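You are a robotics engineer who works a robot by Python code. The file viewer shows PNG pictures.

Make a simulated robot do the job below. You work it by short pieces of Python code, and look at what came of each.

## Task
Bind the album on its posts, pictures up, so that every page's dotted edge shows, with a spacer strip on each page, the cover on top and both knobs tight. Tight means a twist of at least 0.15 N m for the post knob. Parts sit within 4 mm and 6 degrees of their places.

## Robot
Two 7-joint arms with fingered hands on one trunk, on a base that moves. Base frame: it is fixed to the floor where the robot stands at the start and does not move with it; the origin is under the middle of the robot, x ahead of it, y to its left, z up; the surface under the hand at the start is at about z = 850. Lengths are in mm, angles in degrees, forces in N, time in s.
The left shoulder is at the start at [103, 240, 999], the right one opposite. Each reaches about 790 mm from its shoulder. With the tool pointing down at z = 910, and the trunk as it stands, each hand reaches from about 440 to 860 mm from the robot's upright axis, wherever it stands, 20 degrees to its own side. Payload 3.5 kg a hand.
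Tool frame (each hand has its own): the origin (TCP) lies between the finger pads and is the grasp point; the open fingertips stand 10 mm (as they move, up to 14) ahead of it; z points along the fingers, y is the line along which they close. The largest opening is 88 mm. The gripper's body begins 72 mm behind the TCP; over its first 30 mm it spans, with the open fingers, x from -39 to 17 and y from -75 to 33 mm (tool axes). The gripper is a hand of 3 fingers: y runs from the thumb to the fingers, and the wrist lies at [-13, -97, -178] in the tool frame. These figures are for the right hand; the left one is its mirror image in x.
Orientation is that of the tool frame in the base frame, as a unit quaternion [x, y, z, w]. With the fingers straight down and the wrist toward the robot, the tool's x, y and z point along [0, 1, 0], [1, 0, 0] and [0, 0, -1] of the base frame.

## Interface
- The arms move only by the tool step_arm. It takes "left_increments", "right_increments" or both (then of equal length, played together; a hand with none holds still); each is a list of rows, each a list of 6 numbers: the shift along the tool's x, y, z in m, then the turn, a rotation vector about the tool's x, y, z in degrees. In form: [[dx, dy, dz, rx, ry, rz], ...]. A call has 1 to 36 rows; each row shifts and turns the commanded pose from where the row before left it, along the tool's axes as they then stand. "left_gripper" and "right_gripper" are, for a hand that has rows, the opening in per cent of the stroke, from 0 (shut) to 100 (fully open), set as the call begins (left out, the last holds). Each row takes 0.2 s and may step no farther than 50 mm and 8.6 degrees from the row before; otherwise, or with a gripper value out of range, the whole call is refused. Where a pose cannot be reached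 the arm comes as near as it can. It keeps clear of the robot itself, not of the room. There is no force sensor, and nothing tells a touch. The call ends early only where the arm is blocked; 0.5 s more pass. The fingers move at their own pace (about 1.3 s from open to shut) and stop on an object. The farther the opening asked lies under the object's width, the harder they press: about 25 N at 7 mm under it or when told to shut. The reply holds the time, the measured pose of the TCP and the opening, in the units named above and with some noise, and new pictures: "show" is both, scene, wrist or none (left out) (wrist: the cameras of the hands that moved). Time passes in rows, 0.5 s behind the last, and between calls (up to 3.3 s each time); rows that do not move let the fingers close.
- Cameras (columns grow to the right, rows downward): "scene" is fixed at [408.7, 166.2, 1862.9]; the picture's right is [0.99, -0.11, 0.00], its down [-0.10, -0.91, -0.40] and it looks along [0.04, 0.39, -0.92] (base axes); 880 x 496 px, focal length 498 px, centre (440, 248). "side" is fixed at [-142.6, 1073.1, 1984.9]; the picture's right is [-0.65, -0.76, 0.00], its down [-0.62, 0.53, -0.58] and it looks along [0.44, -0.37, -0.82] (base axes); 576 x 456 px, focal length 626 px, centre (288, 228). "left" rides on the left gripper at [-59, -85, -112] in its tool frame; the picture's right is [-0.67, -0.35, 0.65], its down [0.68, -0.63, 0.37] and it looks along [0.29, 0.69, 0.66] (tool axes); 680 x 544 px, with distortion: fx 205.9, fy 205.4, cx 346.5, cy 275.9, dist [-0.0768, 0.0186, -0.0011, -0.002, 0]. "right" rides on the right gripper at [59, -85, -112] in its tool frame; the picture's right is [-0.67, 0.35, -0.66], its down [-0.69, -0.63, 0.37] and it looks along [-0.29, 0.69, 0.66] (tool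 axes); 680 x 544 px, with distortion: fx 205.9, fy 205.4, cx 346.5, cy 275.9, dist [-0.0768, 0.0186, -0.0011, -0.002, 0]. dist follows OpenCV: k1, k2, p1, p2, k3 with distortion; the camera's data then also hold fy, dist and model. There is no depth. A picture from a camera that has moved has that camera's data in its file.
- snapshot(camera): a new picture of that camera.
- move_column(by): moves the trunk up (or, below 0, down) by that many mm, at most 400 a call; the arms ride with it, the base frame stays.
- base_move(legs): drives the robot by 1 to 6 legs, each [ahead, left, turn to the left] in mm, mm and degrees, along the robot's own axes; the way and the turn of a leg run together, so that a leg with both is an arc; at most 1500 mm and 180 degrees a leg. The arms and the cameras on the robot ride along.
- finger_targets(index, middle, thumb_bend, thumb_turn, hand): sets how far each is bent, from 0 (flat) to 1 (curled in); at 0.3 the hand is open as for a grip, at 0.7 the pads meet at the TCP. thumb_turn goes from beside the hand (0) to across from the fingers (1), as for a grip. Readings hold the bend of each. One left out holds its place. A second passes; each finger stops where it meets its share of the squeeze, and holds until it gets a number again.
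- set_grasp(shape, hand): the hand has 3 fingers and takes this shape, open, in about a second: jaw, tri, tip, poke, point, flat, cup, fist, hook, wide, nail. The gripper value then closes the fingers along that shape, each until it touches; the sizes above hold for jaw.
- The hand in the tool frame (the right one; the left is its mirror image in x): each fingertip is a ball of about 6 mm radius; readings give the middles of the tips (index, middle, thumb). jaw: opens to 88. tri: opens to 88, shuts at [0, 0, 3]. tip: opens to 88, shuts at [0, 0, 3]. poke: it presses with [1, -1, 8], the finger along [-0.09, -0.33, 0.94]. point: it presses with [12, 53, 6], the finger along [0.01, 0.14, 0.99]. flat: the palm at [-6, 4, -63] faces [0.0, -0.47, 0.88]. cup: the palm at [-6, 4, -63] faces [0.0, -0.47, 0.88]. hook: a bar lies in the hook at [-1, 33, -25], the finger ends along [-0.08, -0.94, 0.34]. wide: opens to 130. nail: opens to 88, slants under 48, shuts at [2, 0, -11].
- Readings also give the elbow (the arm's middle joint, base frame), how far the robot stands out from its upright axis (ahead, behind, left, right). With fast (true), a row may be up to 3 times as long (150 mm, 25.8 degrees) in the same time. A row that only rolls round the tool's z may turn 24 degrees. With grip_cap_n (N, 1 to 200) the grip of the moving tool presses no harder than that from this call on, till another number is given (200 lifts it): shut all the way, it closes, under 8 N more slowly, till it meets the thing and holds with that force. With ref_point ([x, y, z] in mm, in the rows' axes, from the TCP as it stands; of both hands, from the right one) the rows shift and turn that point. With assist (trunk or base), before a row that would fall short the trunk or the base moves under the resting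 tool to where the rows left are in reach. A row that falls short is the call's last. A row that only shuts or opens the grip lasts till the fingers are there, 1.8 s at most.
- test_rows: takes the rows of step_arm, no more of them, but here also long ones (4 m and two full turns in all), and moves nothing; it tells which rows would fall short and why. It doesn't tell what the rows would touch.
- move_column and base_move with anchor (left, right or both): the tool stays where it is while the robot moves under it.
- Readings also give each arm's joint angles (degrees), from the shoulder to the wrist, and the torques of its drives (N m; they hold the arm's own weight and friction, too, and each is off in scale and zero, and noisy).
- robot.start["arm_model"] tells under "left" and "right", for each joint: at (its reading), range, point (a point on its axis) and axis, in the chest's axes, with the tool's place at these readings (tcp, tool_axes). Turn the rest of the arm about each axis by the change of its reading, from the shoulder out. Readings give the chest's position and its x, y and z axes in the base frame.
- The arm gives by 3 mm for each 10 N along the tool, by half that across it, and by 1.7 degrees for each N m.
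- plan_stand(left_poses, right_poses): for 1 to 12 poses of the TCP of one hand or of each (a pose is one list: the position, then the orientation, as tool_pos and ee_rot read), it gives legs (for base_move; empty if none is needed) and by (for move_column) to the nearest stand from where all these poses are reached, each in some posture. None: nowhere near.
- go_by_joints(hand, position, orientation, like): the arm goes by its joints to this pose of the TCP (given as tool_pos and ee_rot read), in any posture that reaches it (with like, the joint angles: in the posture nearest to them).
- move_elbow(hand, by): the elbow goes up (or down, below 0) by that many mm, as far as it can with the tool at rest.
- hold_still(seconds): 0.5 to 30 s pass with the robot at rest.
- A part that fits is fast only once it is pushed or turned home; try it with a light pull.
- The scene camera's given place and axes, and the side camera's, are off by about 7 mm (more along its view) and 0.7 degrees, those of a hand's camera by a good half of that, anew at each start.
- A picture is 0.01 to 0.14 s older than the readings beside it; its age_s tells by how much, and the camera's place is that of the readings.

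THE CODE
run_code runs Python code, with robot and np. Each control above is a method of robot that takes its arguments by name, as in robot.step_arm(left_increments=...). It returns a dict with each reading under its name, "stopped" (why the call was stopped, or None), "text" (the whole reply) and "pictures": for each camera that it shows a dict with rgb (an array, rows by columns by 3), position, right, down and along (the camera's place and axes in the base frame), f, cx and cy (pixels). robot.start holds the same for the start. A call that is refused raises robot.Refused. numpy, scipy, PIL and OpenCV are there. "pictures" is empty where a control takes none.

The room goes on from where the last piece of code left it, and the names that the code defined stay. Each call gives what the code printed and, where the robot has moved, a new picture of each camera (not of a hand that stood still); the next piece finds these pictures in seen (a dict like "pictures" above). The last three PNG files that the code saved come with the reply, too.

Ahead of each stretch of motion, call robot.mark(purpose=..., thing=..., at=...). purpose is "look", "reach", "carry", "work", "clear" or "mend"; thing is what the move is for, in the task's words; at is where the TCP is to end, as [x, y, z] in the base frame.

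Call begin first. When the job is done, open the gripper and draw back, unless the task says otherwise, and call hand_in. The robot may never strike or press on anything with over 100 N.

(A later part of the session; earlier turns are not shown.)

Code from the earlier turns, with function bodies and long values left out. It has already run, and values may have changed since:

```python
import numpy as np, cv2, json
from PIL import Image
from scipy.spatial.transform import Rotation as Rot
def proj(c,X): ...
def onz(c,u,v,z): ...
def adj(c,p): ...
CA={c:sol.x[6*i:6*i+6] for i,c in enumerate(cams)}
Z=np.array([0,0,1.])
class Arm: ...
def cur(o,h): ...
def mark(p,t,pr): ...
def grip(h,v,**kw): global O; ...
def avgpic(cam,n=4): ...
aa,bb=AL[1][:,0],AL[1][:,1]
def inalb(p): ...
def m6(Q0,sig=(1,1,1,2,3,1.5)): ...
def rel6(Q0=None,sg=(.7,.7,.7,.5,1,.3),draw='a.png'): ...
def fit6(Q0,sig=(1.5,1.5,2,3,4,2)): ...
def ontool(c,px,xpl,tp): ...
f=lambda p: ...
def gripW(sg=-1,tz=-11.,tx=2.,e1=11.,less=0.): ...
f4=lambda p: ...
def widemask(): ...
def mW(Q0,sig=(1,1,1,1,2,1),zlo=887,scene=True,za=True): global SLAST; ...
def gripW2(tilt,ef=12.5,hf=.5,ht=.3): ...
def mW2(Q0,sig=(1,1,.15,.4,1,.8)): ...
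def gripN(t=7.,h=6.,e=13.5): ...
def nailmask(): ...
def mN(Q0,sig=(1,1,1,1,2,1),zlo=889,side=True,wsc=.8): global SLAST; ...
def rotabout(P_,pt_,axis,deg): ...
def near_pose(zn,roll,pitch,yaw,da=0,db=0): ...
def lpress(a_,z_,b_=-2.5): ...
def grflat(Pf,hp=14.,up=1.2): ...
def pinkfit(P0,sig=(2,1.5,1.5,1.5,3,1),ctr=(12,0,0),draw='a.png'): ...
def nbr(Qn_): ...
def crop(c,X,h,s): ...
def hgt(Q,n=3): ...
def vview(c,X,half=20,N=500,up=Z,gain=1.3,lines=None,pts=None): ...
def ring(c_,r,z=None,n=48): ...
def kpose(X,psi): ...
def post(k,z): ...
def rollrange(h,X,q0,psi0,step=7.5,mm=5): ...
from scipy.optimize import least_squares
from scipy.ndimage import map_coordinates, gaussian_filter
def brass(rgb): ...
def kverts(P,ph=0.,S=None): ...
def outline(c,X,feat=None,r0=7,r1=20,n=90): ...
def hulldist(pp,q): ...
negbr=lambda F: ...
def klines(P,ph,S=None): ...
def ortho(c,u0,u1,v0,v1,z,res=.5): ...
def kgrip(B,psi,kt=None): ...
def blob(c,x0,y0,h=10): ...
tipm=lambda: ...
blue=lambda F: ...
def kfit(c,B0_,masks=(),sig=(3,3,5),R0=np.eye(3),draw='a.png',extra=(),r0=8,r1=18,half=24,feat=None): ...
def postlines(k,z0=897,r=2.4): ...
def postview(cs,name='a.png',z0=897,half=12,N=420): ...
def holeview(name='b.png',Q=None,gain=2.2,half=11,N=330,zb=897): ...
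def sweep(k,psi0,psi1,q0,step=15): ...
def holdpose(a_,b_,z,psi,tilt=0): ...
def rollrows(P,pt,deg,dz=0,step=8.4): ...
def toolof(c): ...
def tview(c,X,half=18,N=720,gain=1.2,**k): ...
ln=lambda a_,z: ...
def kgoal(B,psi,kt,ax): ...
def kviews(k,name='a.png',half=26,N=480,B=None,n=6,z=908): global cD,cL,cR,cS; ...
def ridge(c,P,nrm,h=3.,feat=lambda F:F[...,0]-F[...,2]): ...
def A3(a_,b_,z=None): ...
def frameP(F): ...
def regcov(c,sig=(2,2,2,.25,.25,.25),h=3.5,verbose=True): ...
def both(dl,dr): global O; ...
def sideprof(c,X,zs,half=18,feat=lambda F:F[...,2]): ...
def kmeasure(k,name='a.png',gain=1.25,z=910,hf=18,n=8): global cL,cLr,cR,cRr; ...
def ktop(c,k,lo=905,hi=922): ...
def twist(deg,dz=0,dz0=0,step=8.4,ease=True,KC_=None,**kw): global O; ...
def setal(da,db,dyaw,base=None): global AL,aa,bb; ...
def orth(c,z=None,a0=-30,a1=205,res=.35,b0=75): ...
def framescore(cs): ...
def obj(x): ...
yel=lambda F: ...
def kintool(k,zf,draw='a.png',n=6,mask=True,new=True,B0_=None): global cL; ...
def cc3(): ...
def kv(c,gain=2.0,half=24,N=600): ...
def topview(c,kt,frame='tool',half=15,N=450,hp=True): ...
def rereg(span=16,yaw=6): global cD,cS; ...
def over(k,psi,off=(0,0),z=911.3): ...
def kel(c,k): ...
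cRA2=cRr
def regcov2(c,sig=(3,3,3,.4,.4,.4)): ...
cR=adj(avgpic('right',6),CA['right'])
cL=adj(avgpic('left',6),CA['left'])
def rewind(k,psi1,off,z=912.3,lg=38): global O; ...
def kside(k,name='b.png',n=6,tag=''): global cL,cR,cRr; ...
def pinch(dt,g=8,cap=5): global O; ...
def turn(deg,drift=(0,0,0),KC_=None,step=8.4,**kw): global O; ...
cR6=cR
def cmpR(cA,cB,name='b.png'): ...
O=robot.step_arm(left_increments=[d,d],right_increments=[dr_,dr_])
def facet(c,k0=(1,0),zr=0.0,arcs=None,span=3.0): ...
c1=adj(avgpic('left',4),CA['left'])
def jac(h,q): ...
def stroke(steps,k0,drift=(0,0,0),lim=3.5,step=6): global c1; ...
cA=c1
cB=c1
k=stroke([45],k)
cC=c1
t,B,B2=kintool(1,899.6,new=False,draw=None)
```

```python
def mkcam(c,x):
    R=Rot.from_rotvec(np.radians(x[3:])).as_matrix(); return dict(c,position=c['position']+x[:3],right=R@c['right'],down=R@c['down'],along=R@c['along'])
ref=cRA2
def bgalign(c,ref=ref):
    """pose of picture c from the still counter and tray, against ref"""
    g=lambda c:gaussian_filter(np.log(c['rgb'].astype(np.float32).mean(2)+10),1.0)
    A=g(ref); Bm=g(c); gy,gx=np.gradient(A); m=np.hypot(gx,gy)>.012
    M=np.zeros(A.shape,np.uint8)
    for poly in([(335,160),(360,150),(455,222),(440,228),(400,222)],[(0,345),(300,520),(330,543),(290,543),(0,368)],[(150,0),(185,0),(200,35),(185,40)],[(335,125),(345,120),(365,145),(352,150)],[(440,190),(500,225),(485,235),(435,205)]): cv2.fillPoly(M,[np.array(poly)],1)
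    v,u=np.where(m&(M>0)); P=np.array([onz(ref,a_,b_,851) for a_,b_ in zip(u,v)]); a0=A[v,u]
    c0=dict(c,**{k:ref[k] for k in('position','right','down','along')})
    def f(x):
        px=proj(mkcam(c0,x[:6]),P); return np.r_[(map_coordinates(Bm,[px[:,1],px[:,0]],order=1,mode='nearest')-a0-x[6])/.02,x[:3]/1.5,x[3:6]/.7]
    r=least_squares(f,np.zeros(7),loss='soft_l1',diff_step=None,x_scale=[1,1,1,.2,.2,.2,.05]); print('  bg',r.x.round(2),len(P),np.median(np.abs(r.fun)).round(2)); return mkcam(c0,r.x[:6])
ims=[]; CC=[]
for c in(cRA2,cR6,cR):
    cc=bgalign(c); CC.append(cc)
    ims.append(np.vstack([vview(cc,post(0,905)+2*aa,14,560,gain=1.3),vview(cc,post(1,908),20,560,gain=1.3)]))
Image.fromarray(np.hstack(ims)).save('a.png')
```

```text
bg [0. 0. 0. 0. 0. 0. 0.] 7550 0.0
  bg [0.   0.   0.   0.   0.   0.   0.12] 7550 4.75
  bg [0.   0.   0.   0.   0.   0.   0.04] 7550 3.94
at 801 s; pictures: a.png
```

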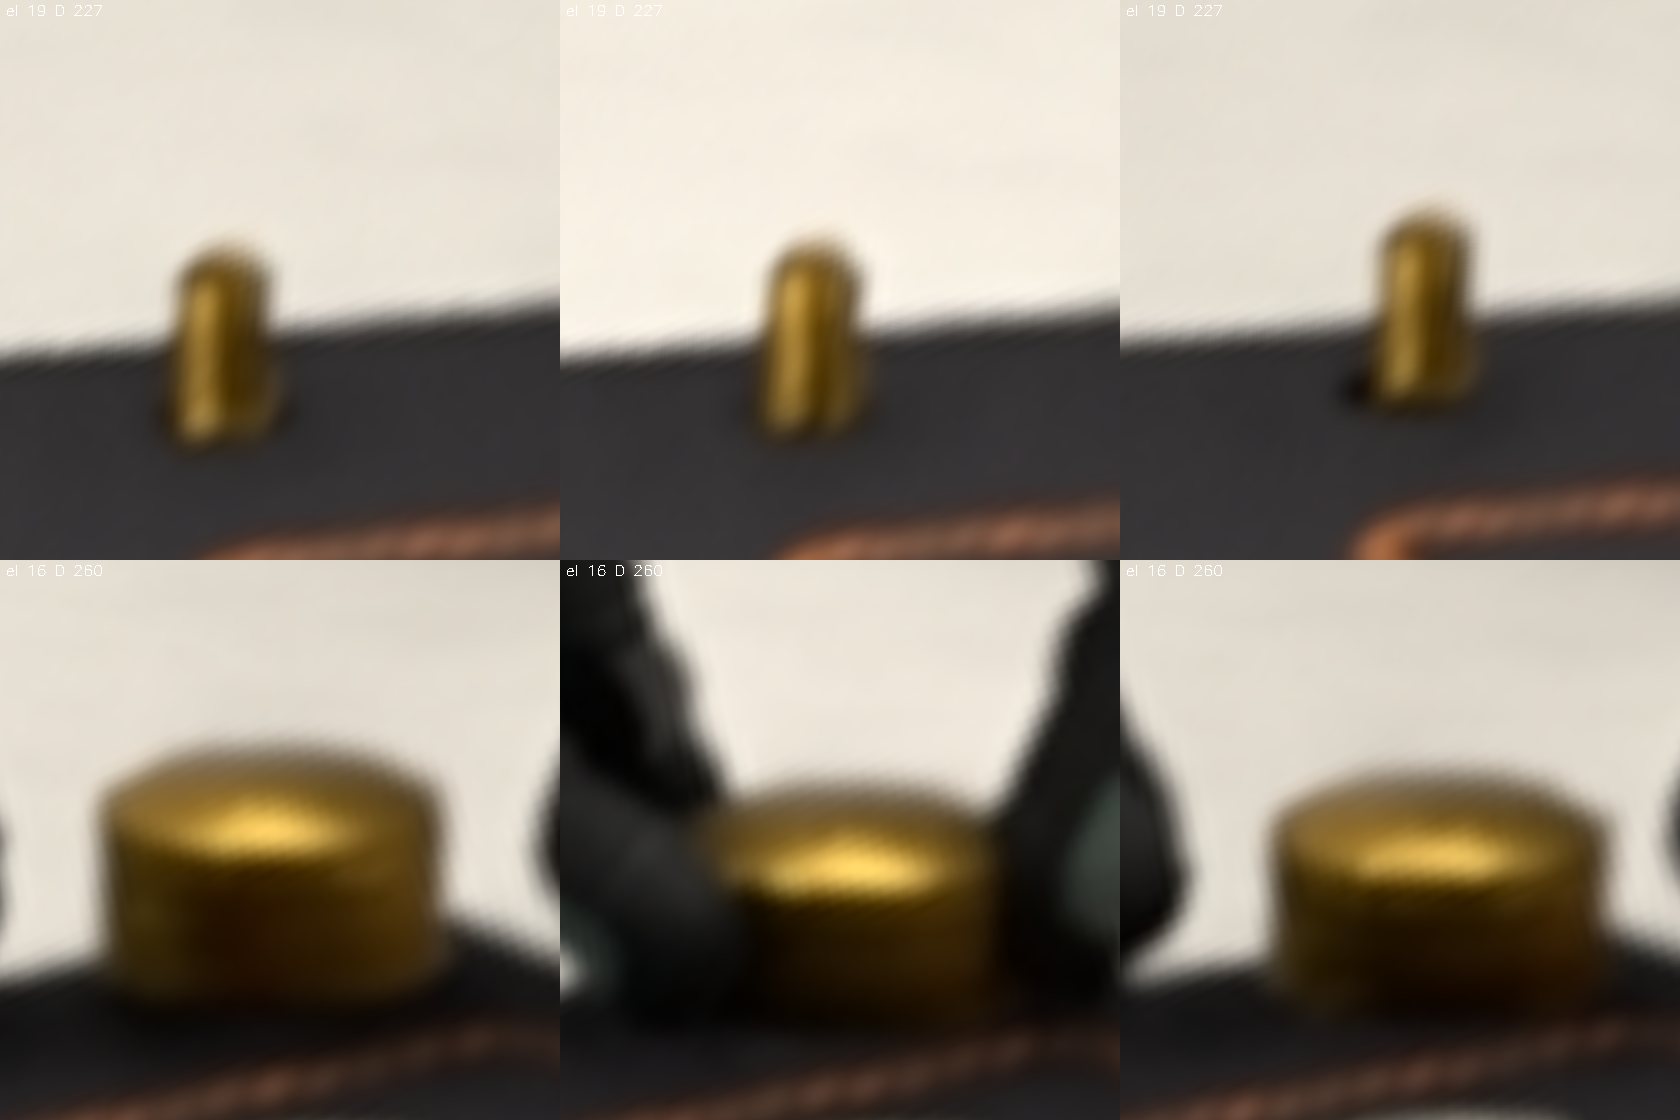

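```python
def bgalign(c,ref=ref):
    g=lambda c,s:gaussian_filter(np.log(c['rgb'].astype(np.float64).mean(2)+10),s)
    M=np.zeros((544,680),np.uint8)
    for poly in([(340,160),(360,150),(455,222),(440,226),(400,218)],[(0,345),(300,520),(330,543),(290,543),(0,368)],[(150,0),(180,0),(195,30),(183,36)],[(335,125),(345,120),(365,145),(352,150)],[(440,190),(500,225),(485,232),(435,205)]): cv2.fillPoly(M,[np.array(poly)],1)
    c0=dict(c,**{k:ref[k] for k in('position','right','down','along')}); x=np.zeros(7)
    for s in(3,1.5,.8):
        A=g(ref,s); Bm=g(c,s); gy,gx=np.gradient(A); v,u=np.where((np.hypot(gx,gy)>.008)&(M>0)); v,u=v[::2],u[::2]; P=np.array([onz(ref,a_,b_,851) for a_,b_ in zip(u,v)]); a0=A[v,u]
        def f(x):
            px=proj(mkcam(c0,x[:6]),P); return np.r_[(map_coordinates(Bm,[px[:,1],px[:,0]],order=1,mode='nearest')-a0-x[6])/.02,x[:3]/1.5,x[3:6]/.7]
        def J(x): f0=f(x); return np.stack([(f(x+h*np.eye(7)[j])-f0)/h for j,h in enumerate([.1,.1,.1,.02,.02,.02,.01])],1)
        r=least_squares(f,x,jac=J,loss='soft_l1',max_nfev=40); x=r.x
    print('  bg',x.round(2),len(P),np.median(np.abs(r.fun)).round(2)); return mkcam(c0,x[:6])
def blobtop(c,X,half,ts):
    """azimuth offset and top height of a brass thing against the light counter"""
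    w=X-c['position']; r=np.cross(w,Z); r/=np.linalg.norm(r); F=c['rgb'][...,2].astype(np.float64)
    s=np.arange(-half,half,.05); px=proj(c,X+s[:,None]*r); v=map_coordinates(F,[px[:,1],px[:,0]],order=3); return s,v,r
def relheight(cc,kx=None):
    F=cc['rgb'][...,2].astype(np.float64); out={}
    def top(X,ts,lo,hi):
        w=X-cc['position']; r=np.cross(w,Z); r/=np.linalg.norm(r); zs=np.arange(lo,hi,.03); o=[]
        for t in ts:
            px=proj(cc,np.r_[X[:2],0]+t*r+zs[:,None]*Z); v=map_coordinates(F,[px[:,1],px[:,0]],order=3); j=np.where(v<(v[-20:].mean()+v.min())/2)[0].max(); o.append(zs[j])
        return np.mean(o)
    def centre(X,z,half):
        s,v,r=blobtop(cc,np.r_[X[:2],z],half,None); th=(v.max()+v.min())/2; j0=np.argmin(np.abs(s)); j0=j0-40+np.argmin(v[j0-40:j0+40]); a_=j0; b_=j0
        while a_>0 and v[a_]<th:a_-=1
        while b_<len(s)-1 and v[b_]<th:b_+=1
        return X+r*(s[a_]+s[b_])/2,s[b_]-s[a_]
    X0=post(0,0); X0,w0=centre(X0,906.5,9); zt=top(X0,(-.6,0,.6),904,914)
    X0=cc['position']+(np.r_[X0[:2],zt]-cc['position'])*(908.3-cc['position'][2])/(zt-cc['position'][2])
    X1=post(1,0); z1=top(X1,(-3,-1,1,3),905,922); X1,w1=centre(X1,z1-1.6,14)
    d=(X1-cc['position'])[:2]; d/=np.linalg.norm(d); o=cc['position'][:2]-X0[:2]; s=-o@d+np.sqrt((o@d)**2-o@o+80**2); s2=-o@d-np.sqrt((o@d)**2-o@o+80**2)
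    X1=np.r_[cc['position'][:2]+s*d,0]; print('  post',inalb(X0),'w',round(w0,1),'knob',inalb(X1),'top',round(top(X1,(-3,-1,1,3),905,922),2))
for c in(cRA2,cR6,cR):
    cc=bgalign(c); relheight(cc)
```

```text
bg [0. 0. 0. 0. 0. 0. 0.] 4121 0.0
  post [7.0, -43.9, 908.3] w 2.6 knob [5.4, 36.1, 0.0] top 915.9
  bg [ 0.36  0.12  0.44  0.11 -0.4   0.15  0.05] 4121 0.52
  post [2.9, -41.3, 908.3] w 3.7 knob [6.5, 38.6, 0.0] top 915.0
  bg [ 0.28  0.03  0.46  0.08 -0.28  0.22 -0.02] 4121 0.38
  post [-0.3, -38.2, 908.3] w 4.4 knob [1.3, 41.8, 0.0] top 913.78
at 801 s; pictures: none, as the robot has not moved
```

```python
cO120=cL; cR7=cR
rewind(1,45,(2.8,-0.8),z=911.6,lg=36)
t,B,B2=kintool(1,899.4,draw='b.png'); r0=facet(cL,(B2-t[0])@t[1][:,:2],arcs=[(110,250),(-30,60)],zr=1); cO45=cL
```

```text
t 803.8 tcp [2.0, 40.0, 911.3] open 31.4 q [106, 68, -70, 87, -83, 118, 53]
  knob [623.69 639.37 894.78] facet 13.5 n 68 inliers 45
  free depth: tool [ 2.13  2.41 16.09] alb [5.7, 40.2, 894.8] | at foot z 899.4 : tool [-0.27 -0.76 11.48] alb [1.7, 40.7, 899.4] | tcp [2.5, 40.4, 910.9]
  facet 11.8 strength 0.0147 centre -0.1,-0.6 R 12.6
at 804 s; pictures: scene, left, side, b.png
```

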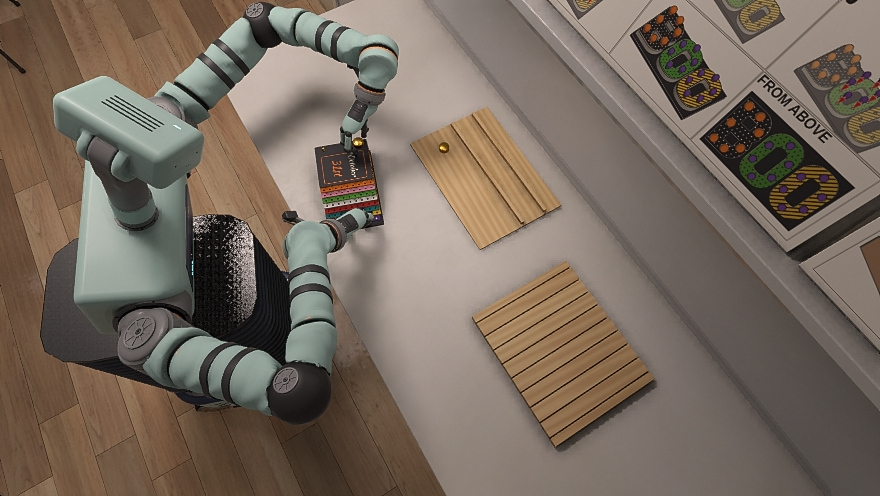

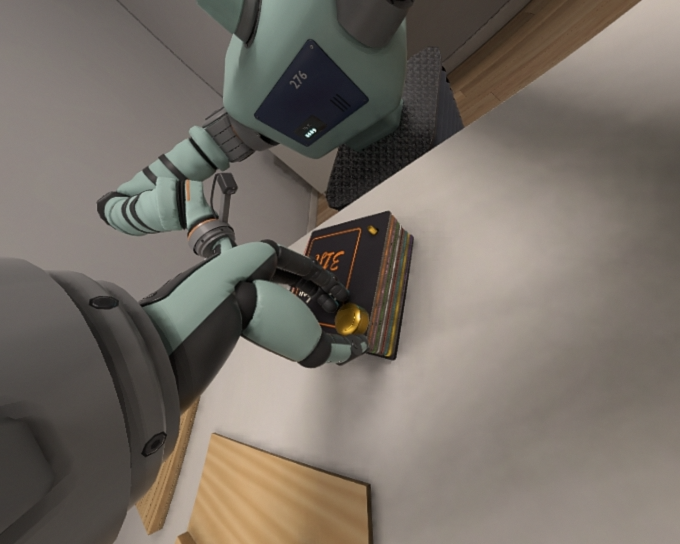

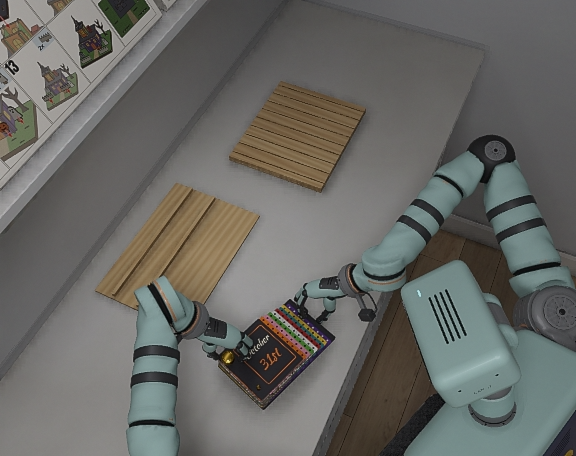

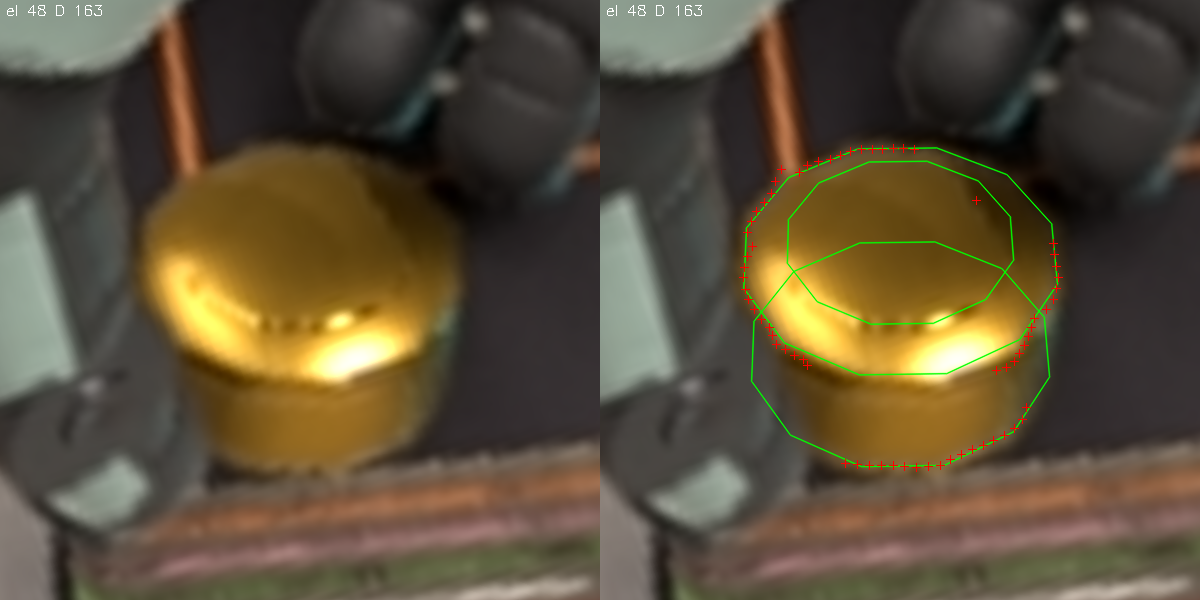

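```python
pinch((-1.7,-0.5,-0.3),g=8,cap=15); c0=adj(avgpic('left',3),CA['left'])
turn(75,(-0.8,-0.8,0.8),KC_=(1.5,0,10),step=6); c1=adj(avgpic('left',3),CA['left'])
mark('clear','knob',cur(O,'left')); grip('left',38); print(O['left_joint torques'][4:])
kside(1,'b.png',tag='A after 8th')
t,B,B2=kintool(1,899.4,new=False,draw=None); r1=facet(cL,(B2-t[0])@t[1][:,:2],arcs=[(110,250),(-30,60)],zr=1)
relheight(bgalign(cR))
Image.fromarray(np.vstack([np.hstack([kv(c,half=20,N=600,gain=1.8) for c in cs]) for cs in((c0,c1),(cO120,cL))])).save('a.png')
```

```text
t 805.9 [0.5, 38.1, 911.2] [[-5.3, 15.2, 3.3], [10.0, 13.8, 2.1], [1.0, -16.1, 1.8]] 19.0 (array([1. , 0.2]), np.float64(16.3))
t=809.2 None psi 119.9 tcp [0.0, 41.6, 911.6] tips [[-6.2, 13.4, 2.5], [10.0, 13.8, 2.1], [0.0, -15.2, 1.5]] open 18.7 (array([2.2, 0.3]), np.float64(15.6)) tq [-0.01, 0.36, 0.12]
t=810.9 None [626.48 644.52 911.8 ] open 34.0 [[-4.9, 21.5, 3.0], [8.7, 23.0, 3.0], [-0.6, -23.4, 2.8]] [0.55, 0.55, 0.55, 1.0]
[0.04, 0.19, 0.07]
  coarse [ 2.  -0.2  0.8]
  cam shift [-0.1  -1.46 -3.97] rot [ 1.25 -0.03 -0.72] n [9, 17, 13, 0] rms px 0.09
[('A 6th stroke 147', np.float64(914.02), np.float64(15.1)), ('A 7th stroke 115', np.float64(914.19), np.float64(14.9)), ('A after 7th', np.float64(914.55), np.float64(14.8)), ('A after 8th', np.float64(914.1), np.float64(14.3))]
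  knob [617.04 644.38 894.17] facet 19.9 n 69 inliers 41
  free depth: tool [ 5.22  5.67 19.06] alb [3.2, 32.2, 894.2] | at foot z 899.4 : tool [ 2.44  2.02 13.83] alb [2.6, 36.8, 899.4] | tcp [1.6, 39.8, 913.2]
  facet 29.9 strength 0.0088 centre 1.0,0.2 R 12.6
  bg [-0.08 -0.08  0.62  0.09 -0.35  0.32 -0.03] 4121 0.47
  post [-0.6, -39.2, 908.3] w 4.4 knob [0.9, 40.8, 0.0] top 913.7
at 811 s; pictures: scene, left, side, b.png, a.png
```

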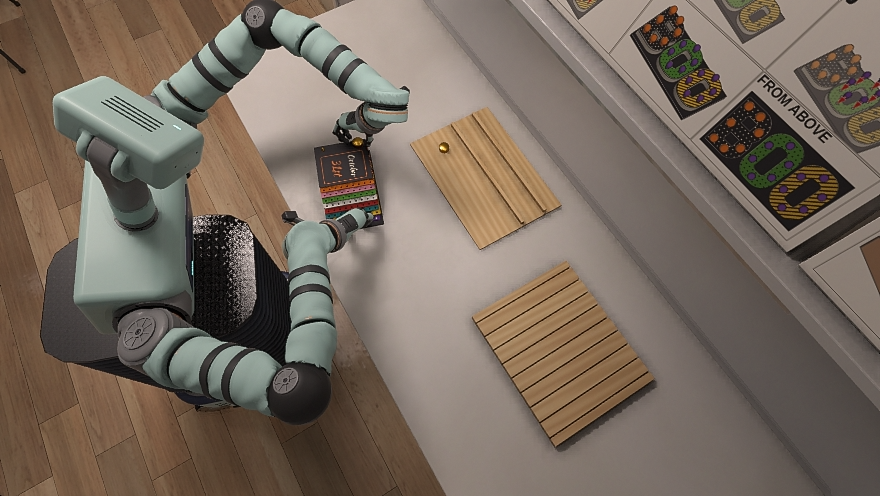

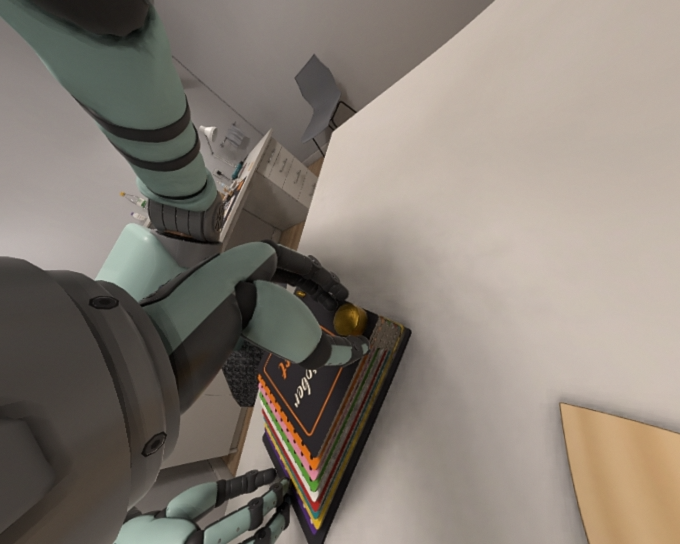

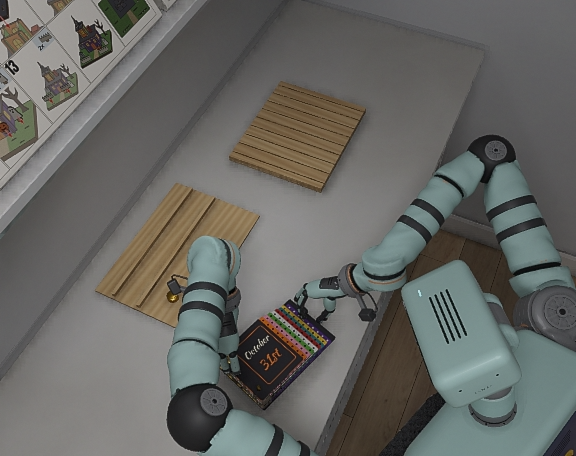

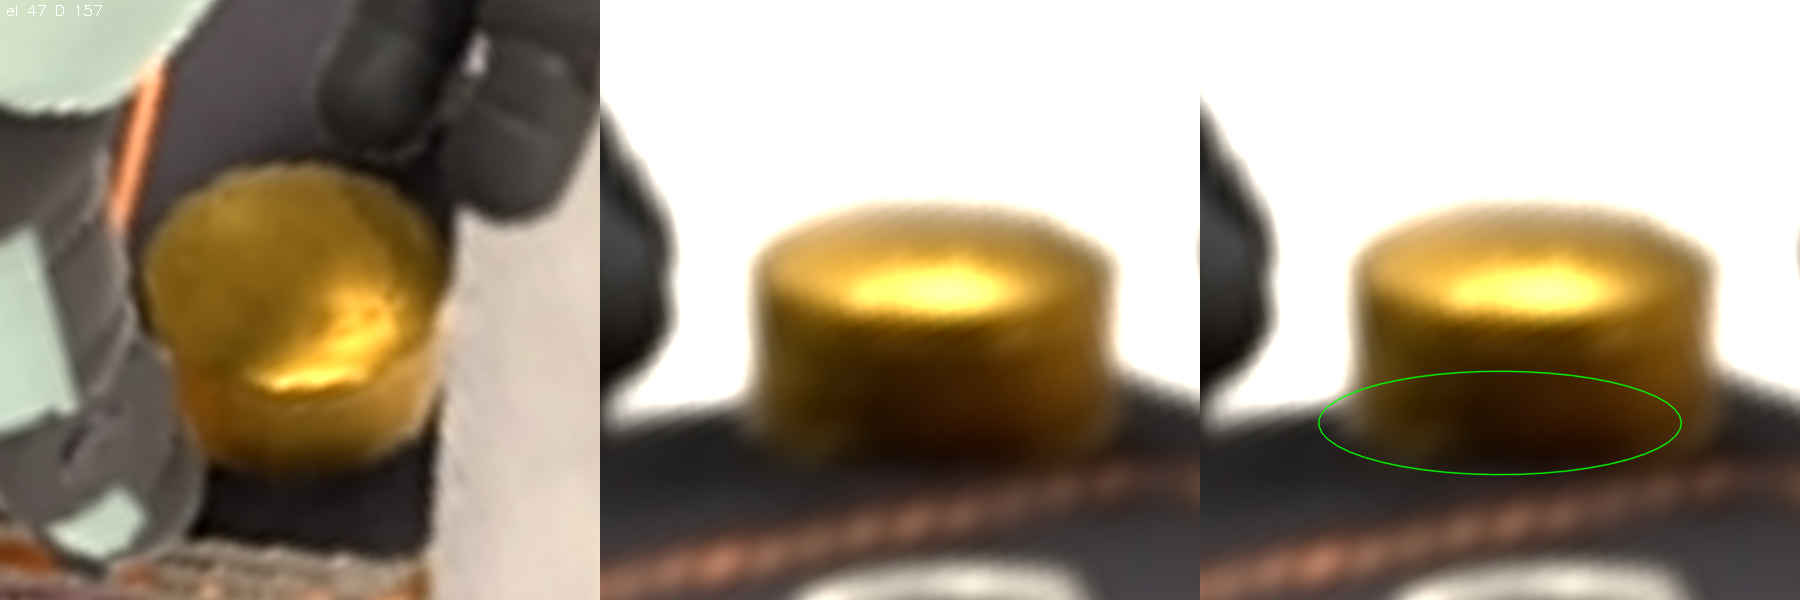

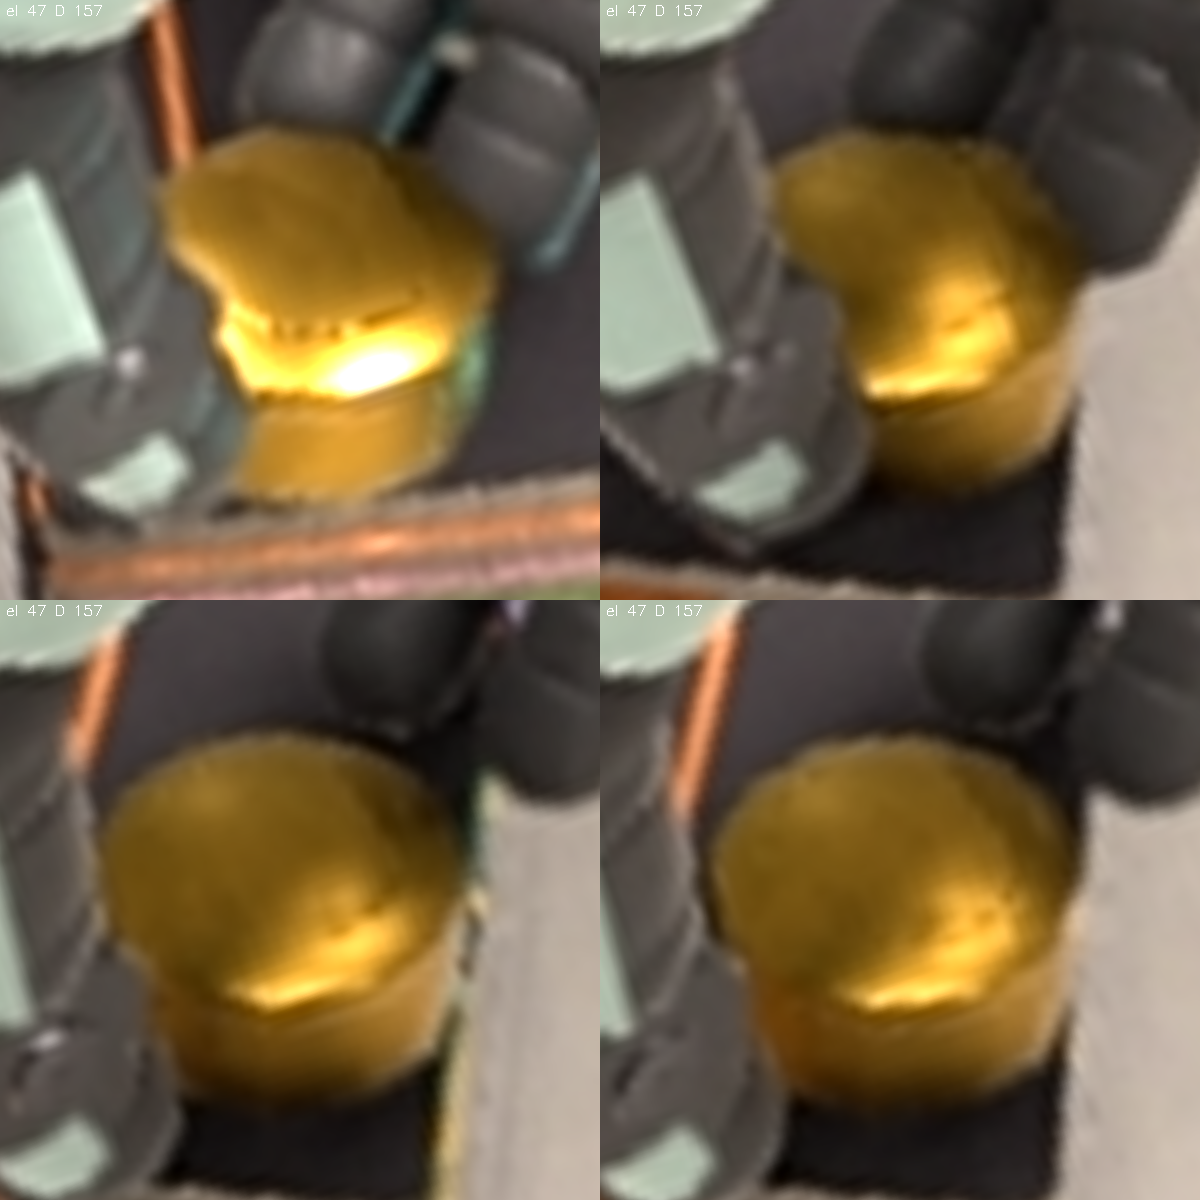

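```python
rewind(1,40,(2.4,-0.8),z=911.6,lg=36)
t,B,B2=kintool(1,899.4,draw=None); r0=facet(cL,(B2-t[0])@t[1][:,:2],arcs=[(110,250),(-30,60)],zr=1); cO40=cL
kk=(np.array(r0[2])+(B2-t[0])@t[1][:,:2])/2; print(kk,inalb(cur(O,'left')[0]))
Image.fromarray(kv(cL,half=20,N=600,gain=1.6)).save('a.png')
```

```text
t 813.8 tcp [1.6, 36.0, 912.8] open 32.4 q [101, 69, -65, 89, -84, 115, 60]
  knob [623.15 639.77 895.9 ] facet 7.1 n 75 inliers 47
  free depth: tool [ 3.62  1.42 16.97] alb [5.5, 39.5, 895.9] | at foot z 899.4 : tool [ 1.76 -0.96 13.45] alb [2.4, 39.6, 899.4] | tcp [2.0, 37.6, 912.8]
  facet 19.8 strength 0.0130 centre 1.0,-2.2 R 12.6
[ 1.36 -1.56] [1.6, 36.0, 912.8]
at 814 s; pictures: scene, left, side, a.png
```

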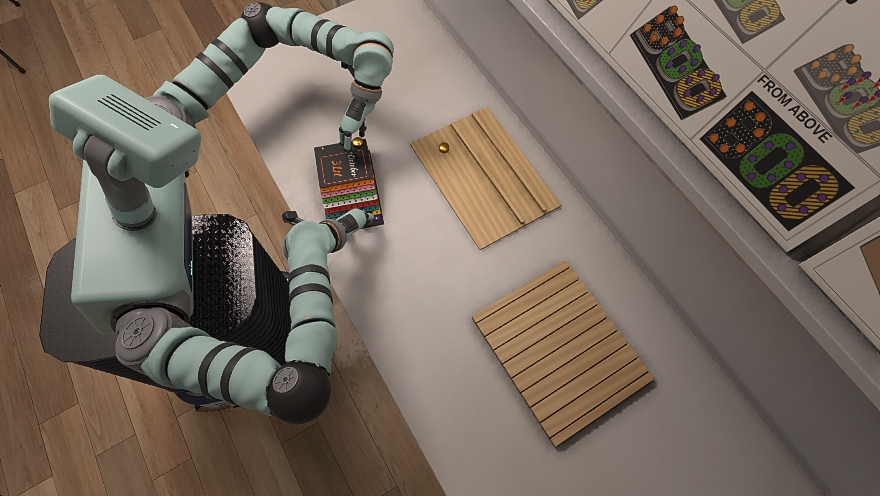

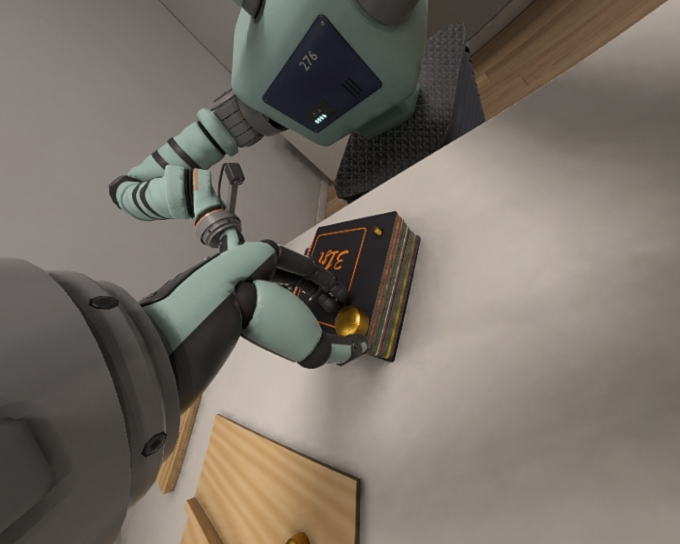

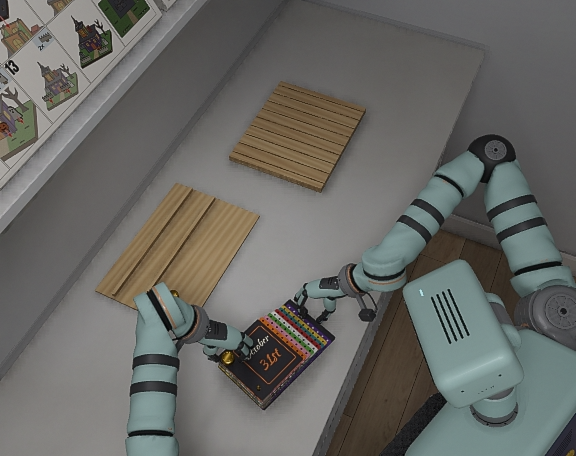

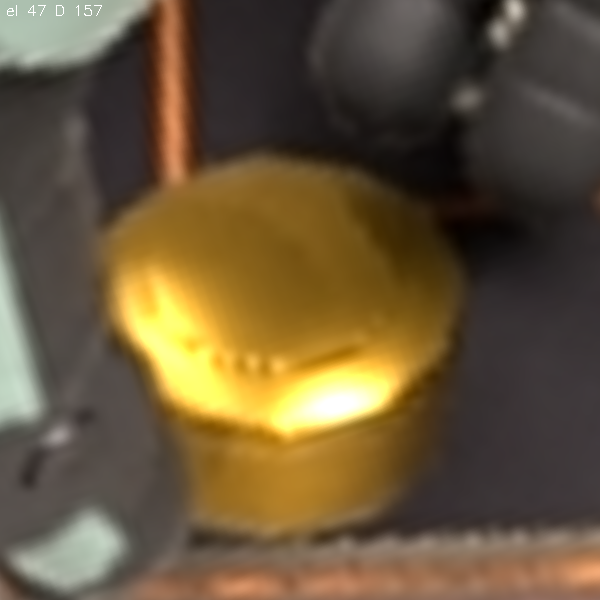

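```python
pinch((0.2,-1.0,1.6),g=8,cap=25); cs=[adj(avgpic('left',3),CA['left'])]; r=facet(cs[-1],(1,0),zr=.5,arcs=[(150,245),(5,55)])
for j in range(4):
    turn(10,(-.1,-.1,0.1),KC_=(1.4,-0.2,10),step=4); cs.append(adj(avgpic('left',3),CA['left'])); r=facet(cs[-1],r[2],zr=.5,arcs=[(150,245),(5,55)])
    if np.linalg.norm(r[2]-[1,0])>3.5 or O['left_opening']<9.5: print('wandering'); break
ims=[kv(c,half=17,N=600,gain=1.5) for c in cs]; ims+=[0*ims[0]]*(6-len(ims))
Image.fromarray(np.vstack([np.hstack(ims[:3]),np.hstack(ims[3:])])).save('a.png')
```

```text
t 815.7 [-0.9, 38.3, 911.2] [[-4.9, 14.1, 2.5], [8.6, 14.4, 1.9], [-1.3, -15.1, 2.0]] 18.5 (array([2.2, 0.1]), np.float64(15.6))
  facet 20.2 strength 0.0111 centre 1.8,1.2 R 12.6
t=817.0 None psi 50.1 tcp [-1.4, 37.8, 911.3] tips [[-4.9, 14.1, 2.5], [8.6, 14.4, 1.9], [-2.4, -15.2, 1.8]] open 18.1 (array([ 2.2, -0.1]), np.float64(15.8)) tq [0.58, 0.04, -0.05]
  facet 14.5 strength 0.0199 centre 2.2,1.2 R 12.3
t=818.3 None psi 59.7 tcp [-1.4, 38.6, 911.6] tips [[-5.9, 12.7, 1.8], [8.6, 14.4, 1.9], [-2.4, -15.2, 1.8]] open 17.8 (array([ 3. , -0.4]), np.float64(15.8)) tq [0.74, 0.03, -0.13]
  facet 6.8 strength 0.0088 centre 1.8,1.0 R 12.3
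t=819.4 None psi 69.7 tcp [-2.5, 38.2, 911.0] tips [[-8.0, 11.5, 2.5], [8.8, 14.9, 3.1], [-1.5, -13.6, 1.6]] open 16.8 (array([2.9, 0.9]), np.float64(15.2)) tq [0.97, 0.32, -0.18]
  facet 8.7 strength 0.0087 centre 3.0,1.4 R 12.3
t=820.6 None psi 79.8 tcp [-2.8, 38.2, 911.3] tips [[-7.3, 11.2, 1.7], [8.8, 14.9, 3.1], [-2.0, -13.8, 2.4]] open 16.7 (array([3.6, 0.5]), np.float64(15.3)) tq [1.53, 0.53, -0.2]
  facet 4.1 strength 0.0037 centre 3.2,0.8 R 12.3
at 821 s; pictures: scene, left, side, a.png
```

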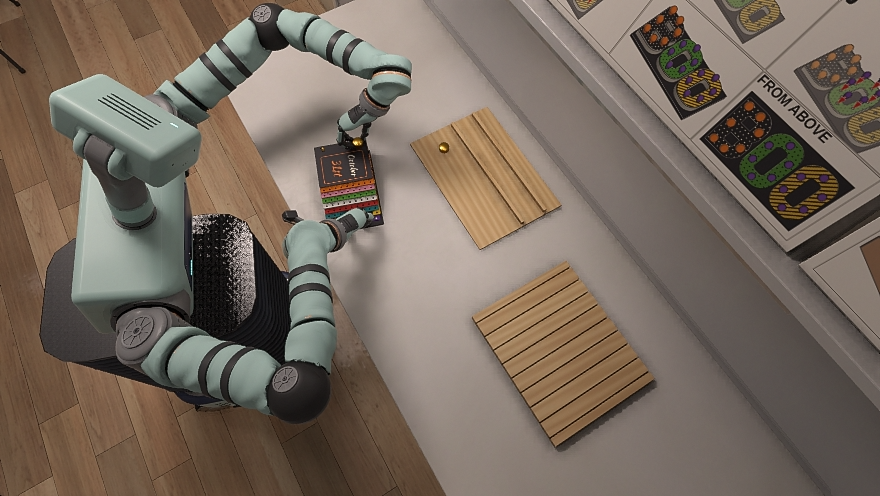

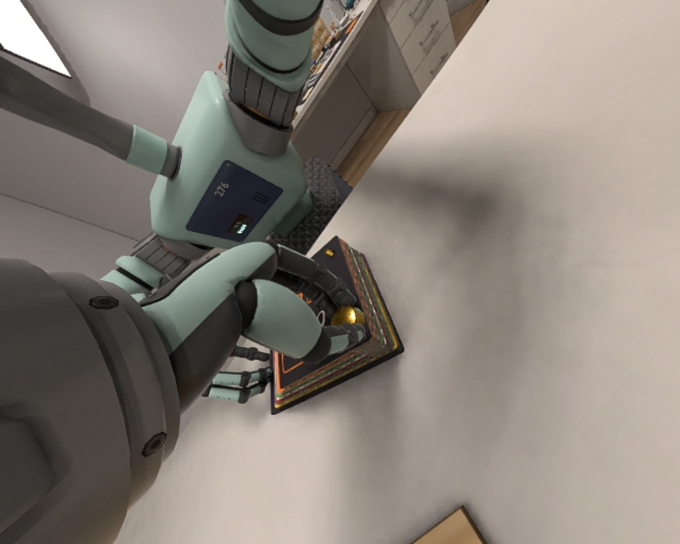

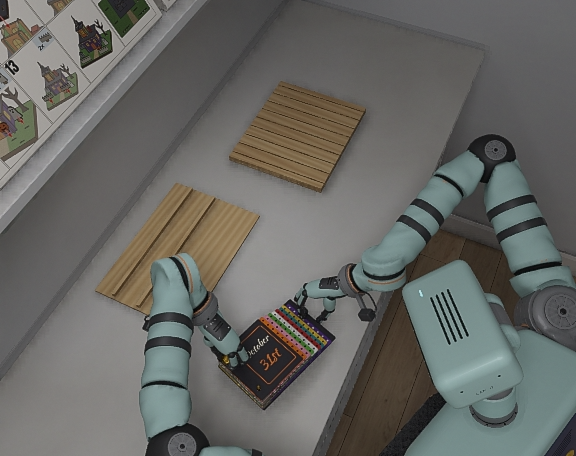

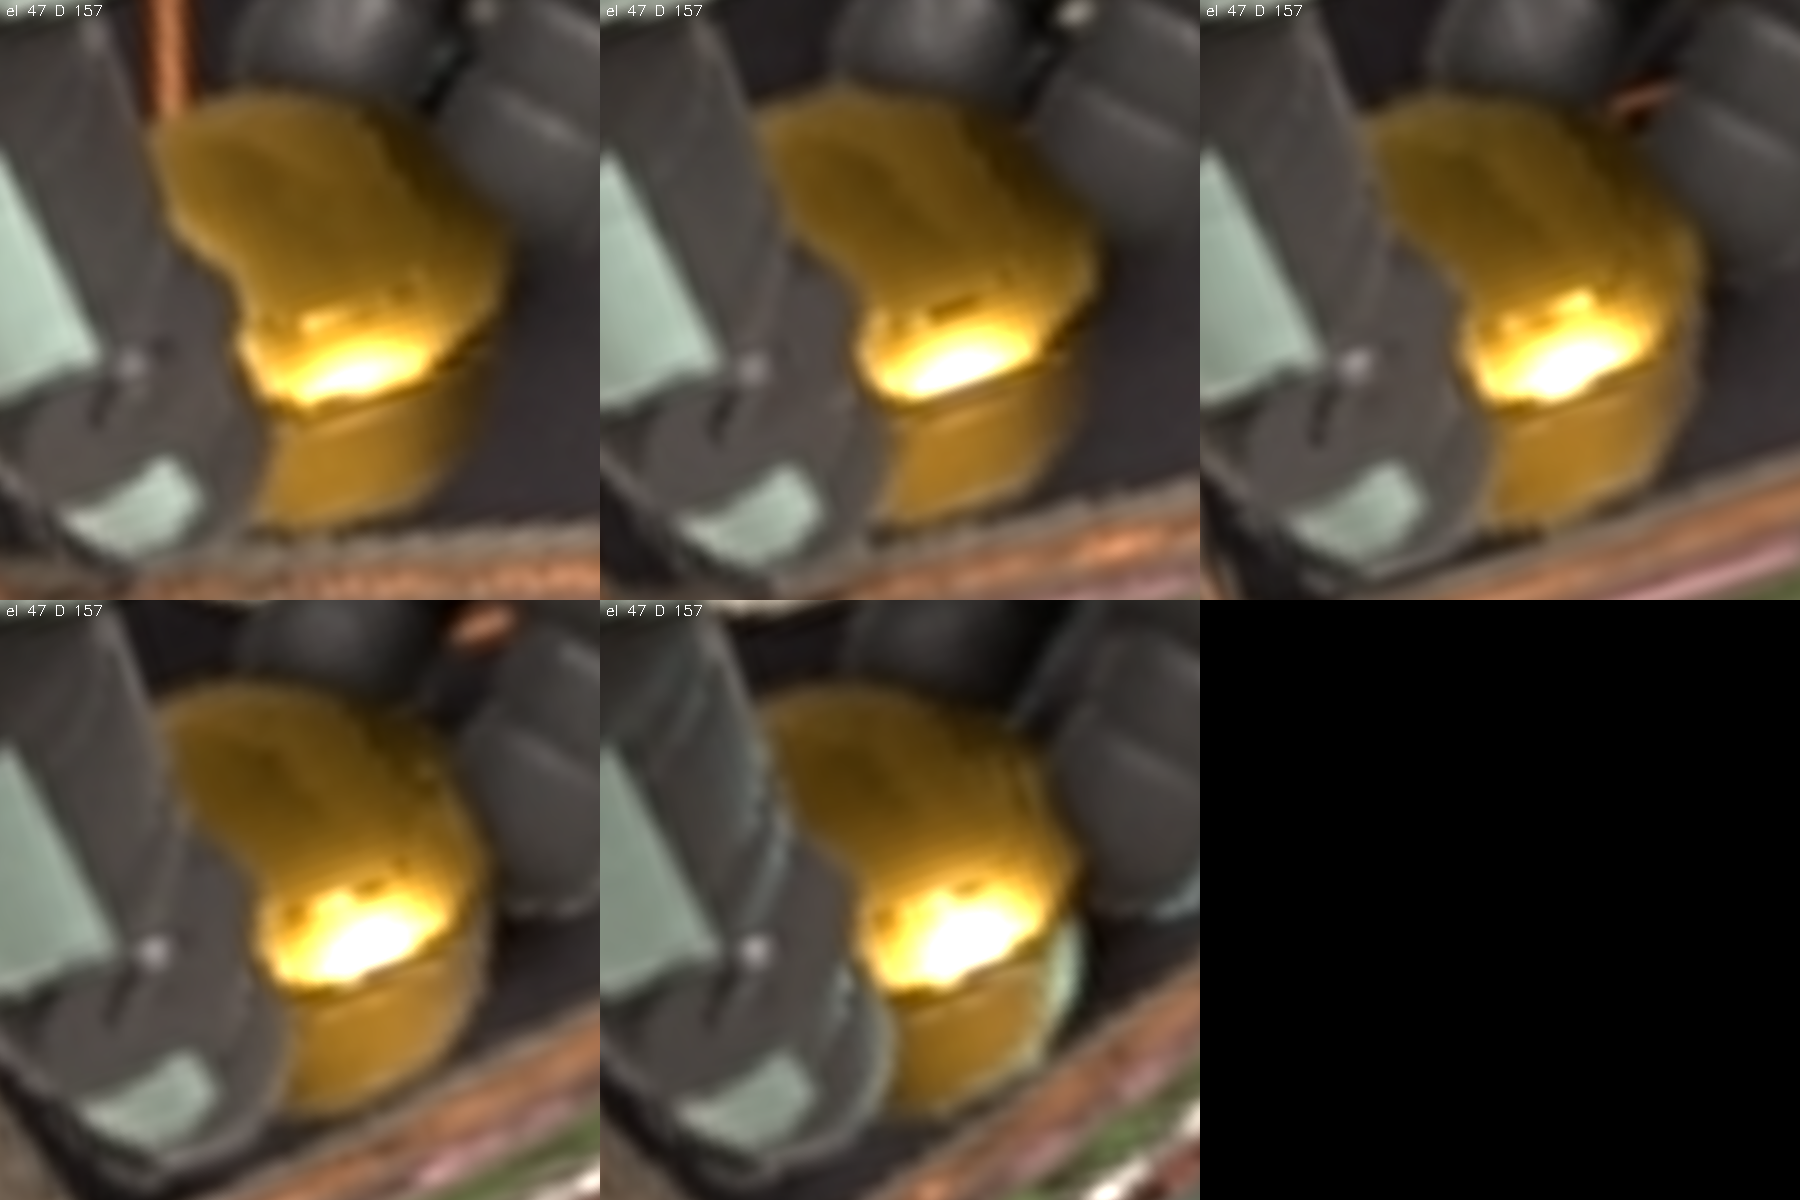

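```python
def tq(n=3):
    global O
    o=[]
    for j in range(n): O=robot.hold_still(seconds=0.5); o.append(O['left_joint torques'])
    return np.array(o)
T1=np.r_[[O['left_joint torques']],tq(2)]; print(T1)
mark('clear','knob',cur(O,'left')); grip('left',38); T0=np.r_[[O['left_joint torques']],tq(1)]; print(T0)
J=jac('left',O['left_joint angles']); dT=T1.mean(0)-T0.mean(0); print(dT.round(2)); print(J.round(2))
cL=adj(avgpic('left',6),CA['left']); r1=facet(cL,(3,0),arcs=[(110,250),(-30,60)],zr=1); Image.fromarray(np.hstack([kv(cs[-1],half=20,N=600,gain=1.5),kv(cL,half=20,N=600,gain=1.5)])).save('a.png')
```

```text
[[13.86 -0.45  6.62  1.13  1.53  0.53 -0.2 ]
 [13.42  0.46  6.8   1.03  1.5   0.5  -0.22]
 [13.61  0.37  6.71  0.84  1.47  0.5  -0.23]]
t=823.1 None [622.88 645.32 911.8 ] open 33.0 [[-5.4, 22.2, 2.8], [9.1, 22.4, 4.0], [0.2, -24.2, 1.6]] [0.55, 0.54, 0.54, 1.0]
[[14.08  3.23  5.77 -0.87  0.14  0.3   0.08]
 [13.63  3.68  5.86 -0.8   0.22  0.26  0.09]]
[-0.22 -3.33  0.9   1.84  1.32  0.23 -0.3 ]
[[ 0.14 -0.33  0.18  0.05  0.1  -0.03 -0.03]
 [-0.06 -0.13 -0.01  0.23  0.15  0.16  0.01]
 [-0.39 -0.11 -0.24  0.06 -0.07 -0.09 -0.01]
 [ 0.92  0.25  0.4  -0.17 -0.82 -0.86  0.  ]
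 [ 0.27  0.16  0.88 -0.2   0.57 -0.37 -0.6 ]
 [ 0.29 -0.95  0.26  0.96 -0.02 -0.35 -0.8 ]]
  facet 0.3 strength 0.0089 centre 1.4,0.2 R 12.6
at 824 s; pictures: scene, left, side, a.png
```

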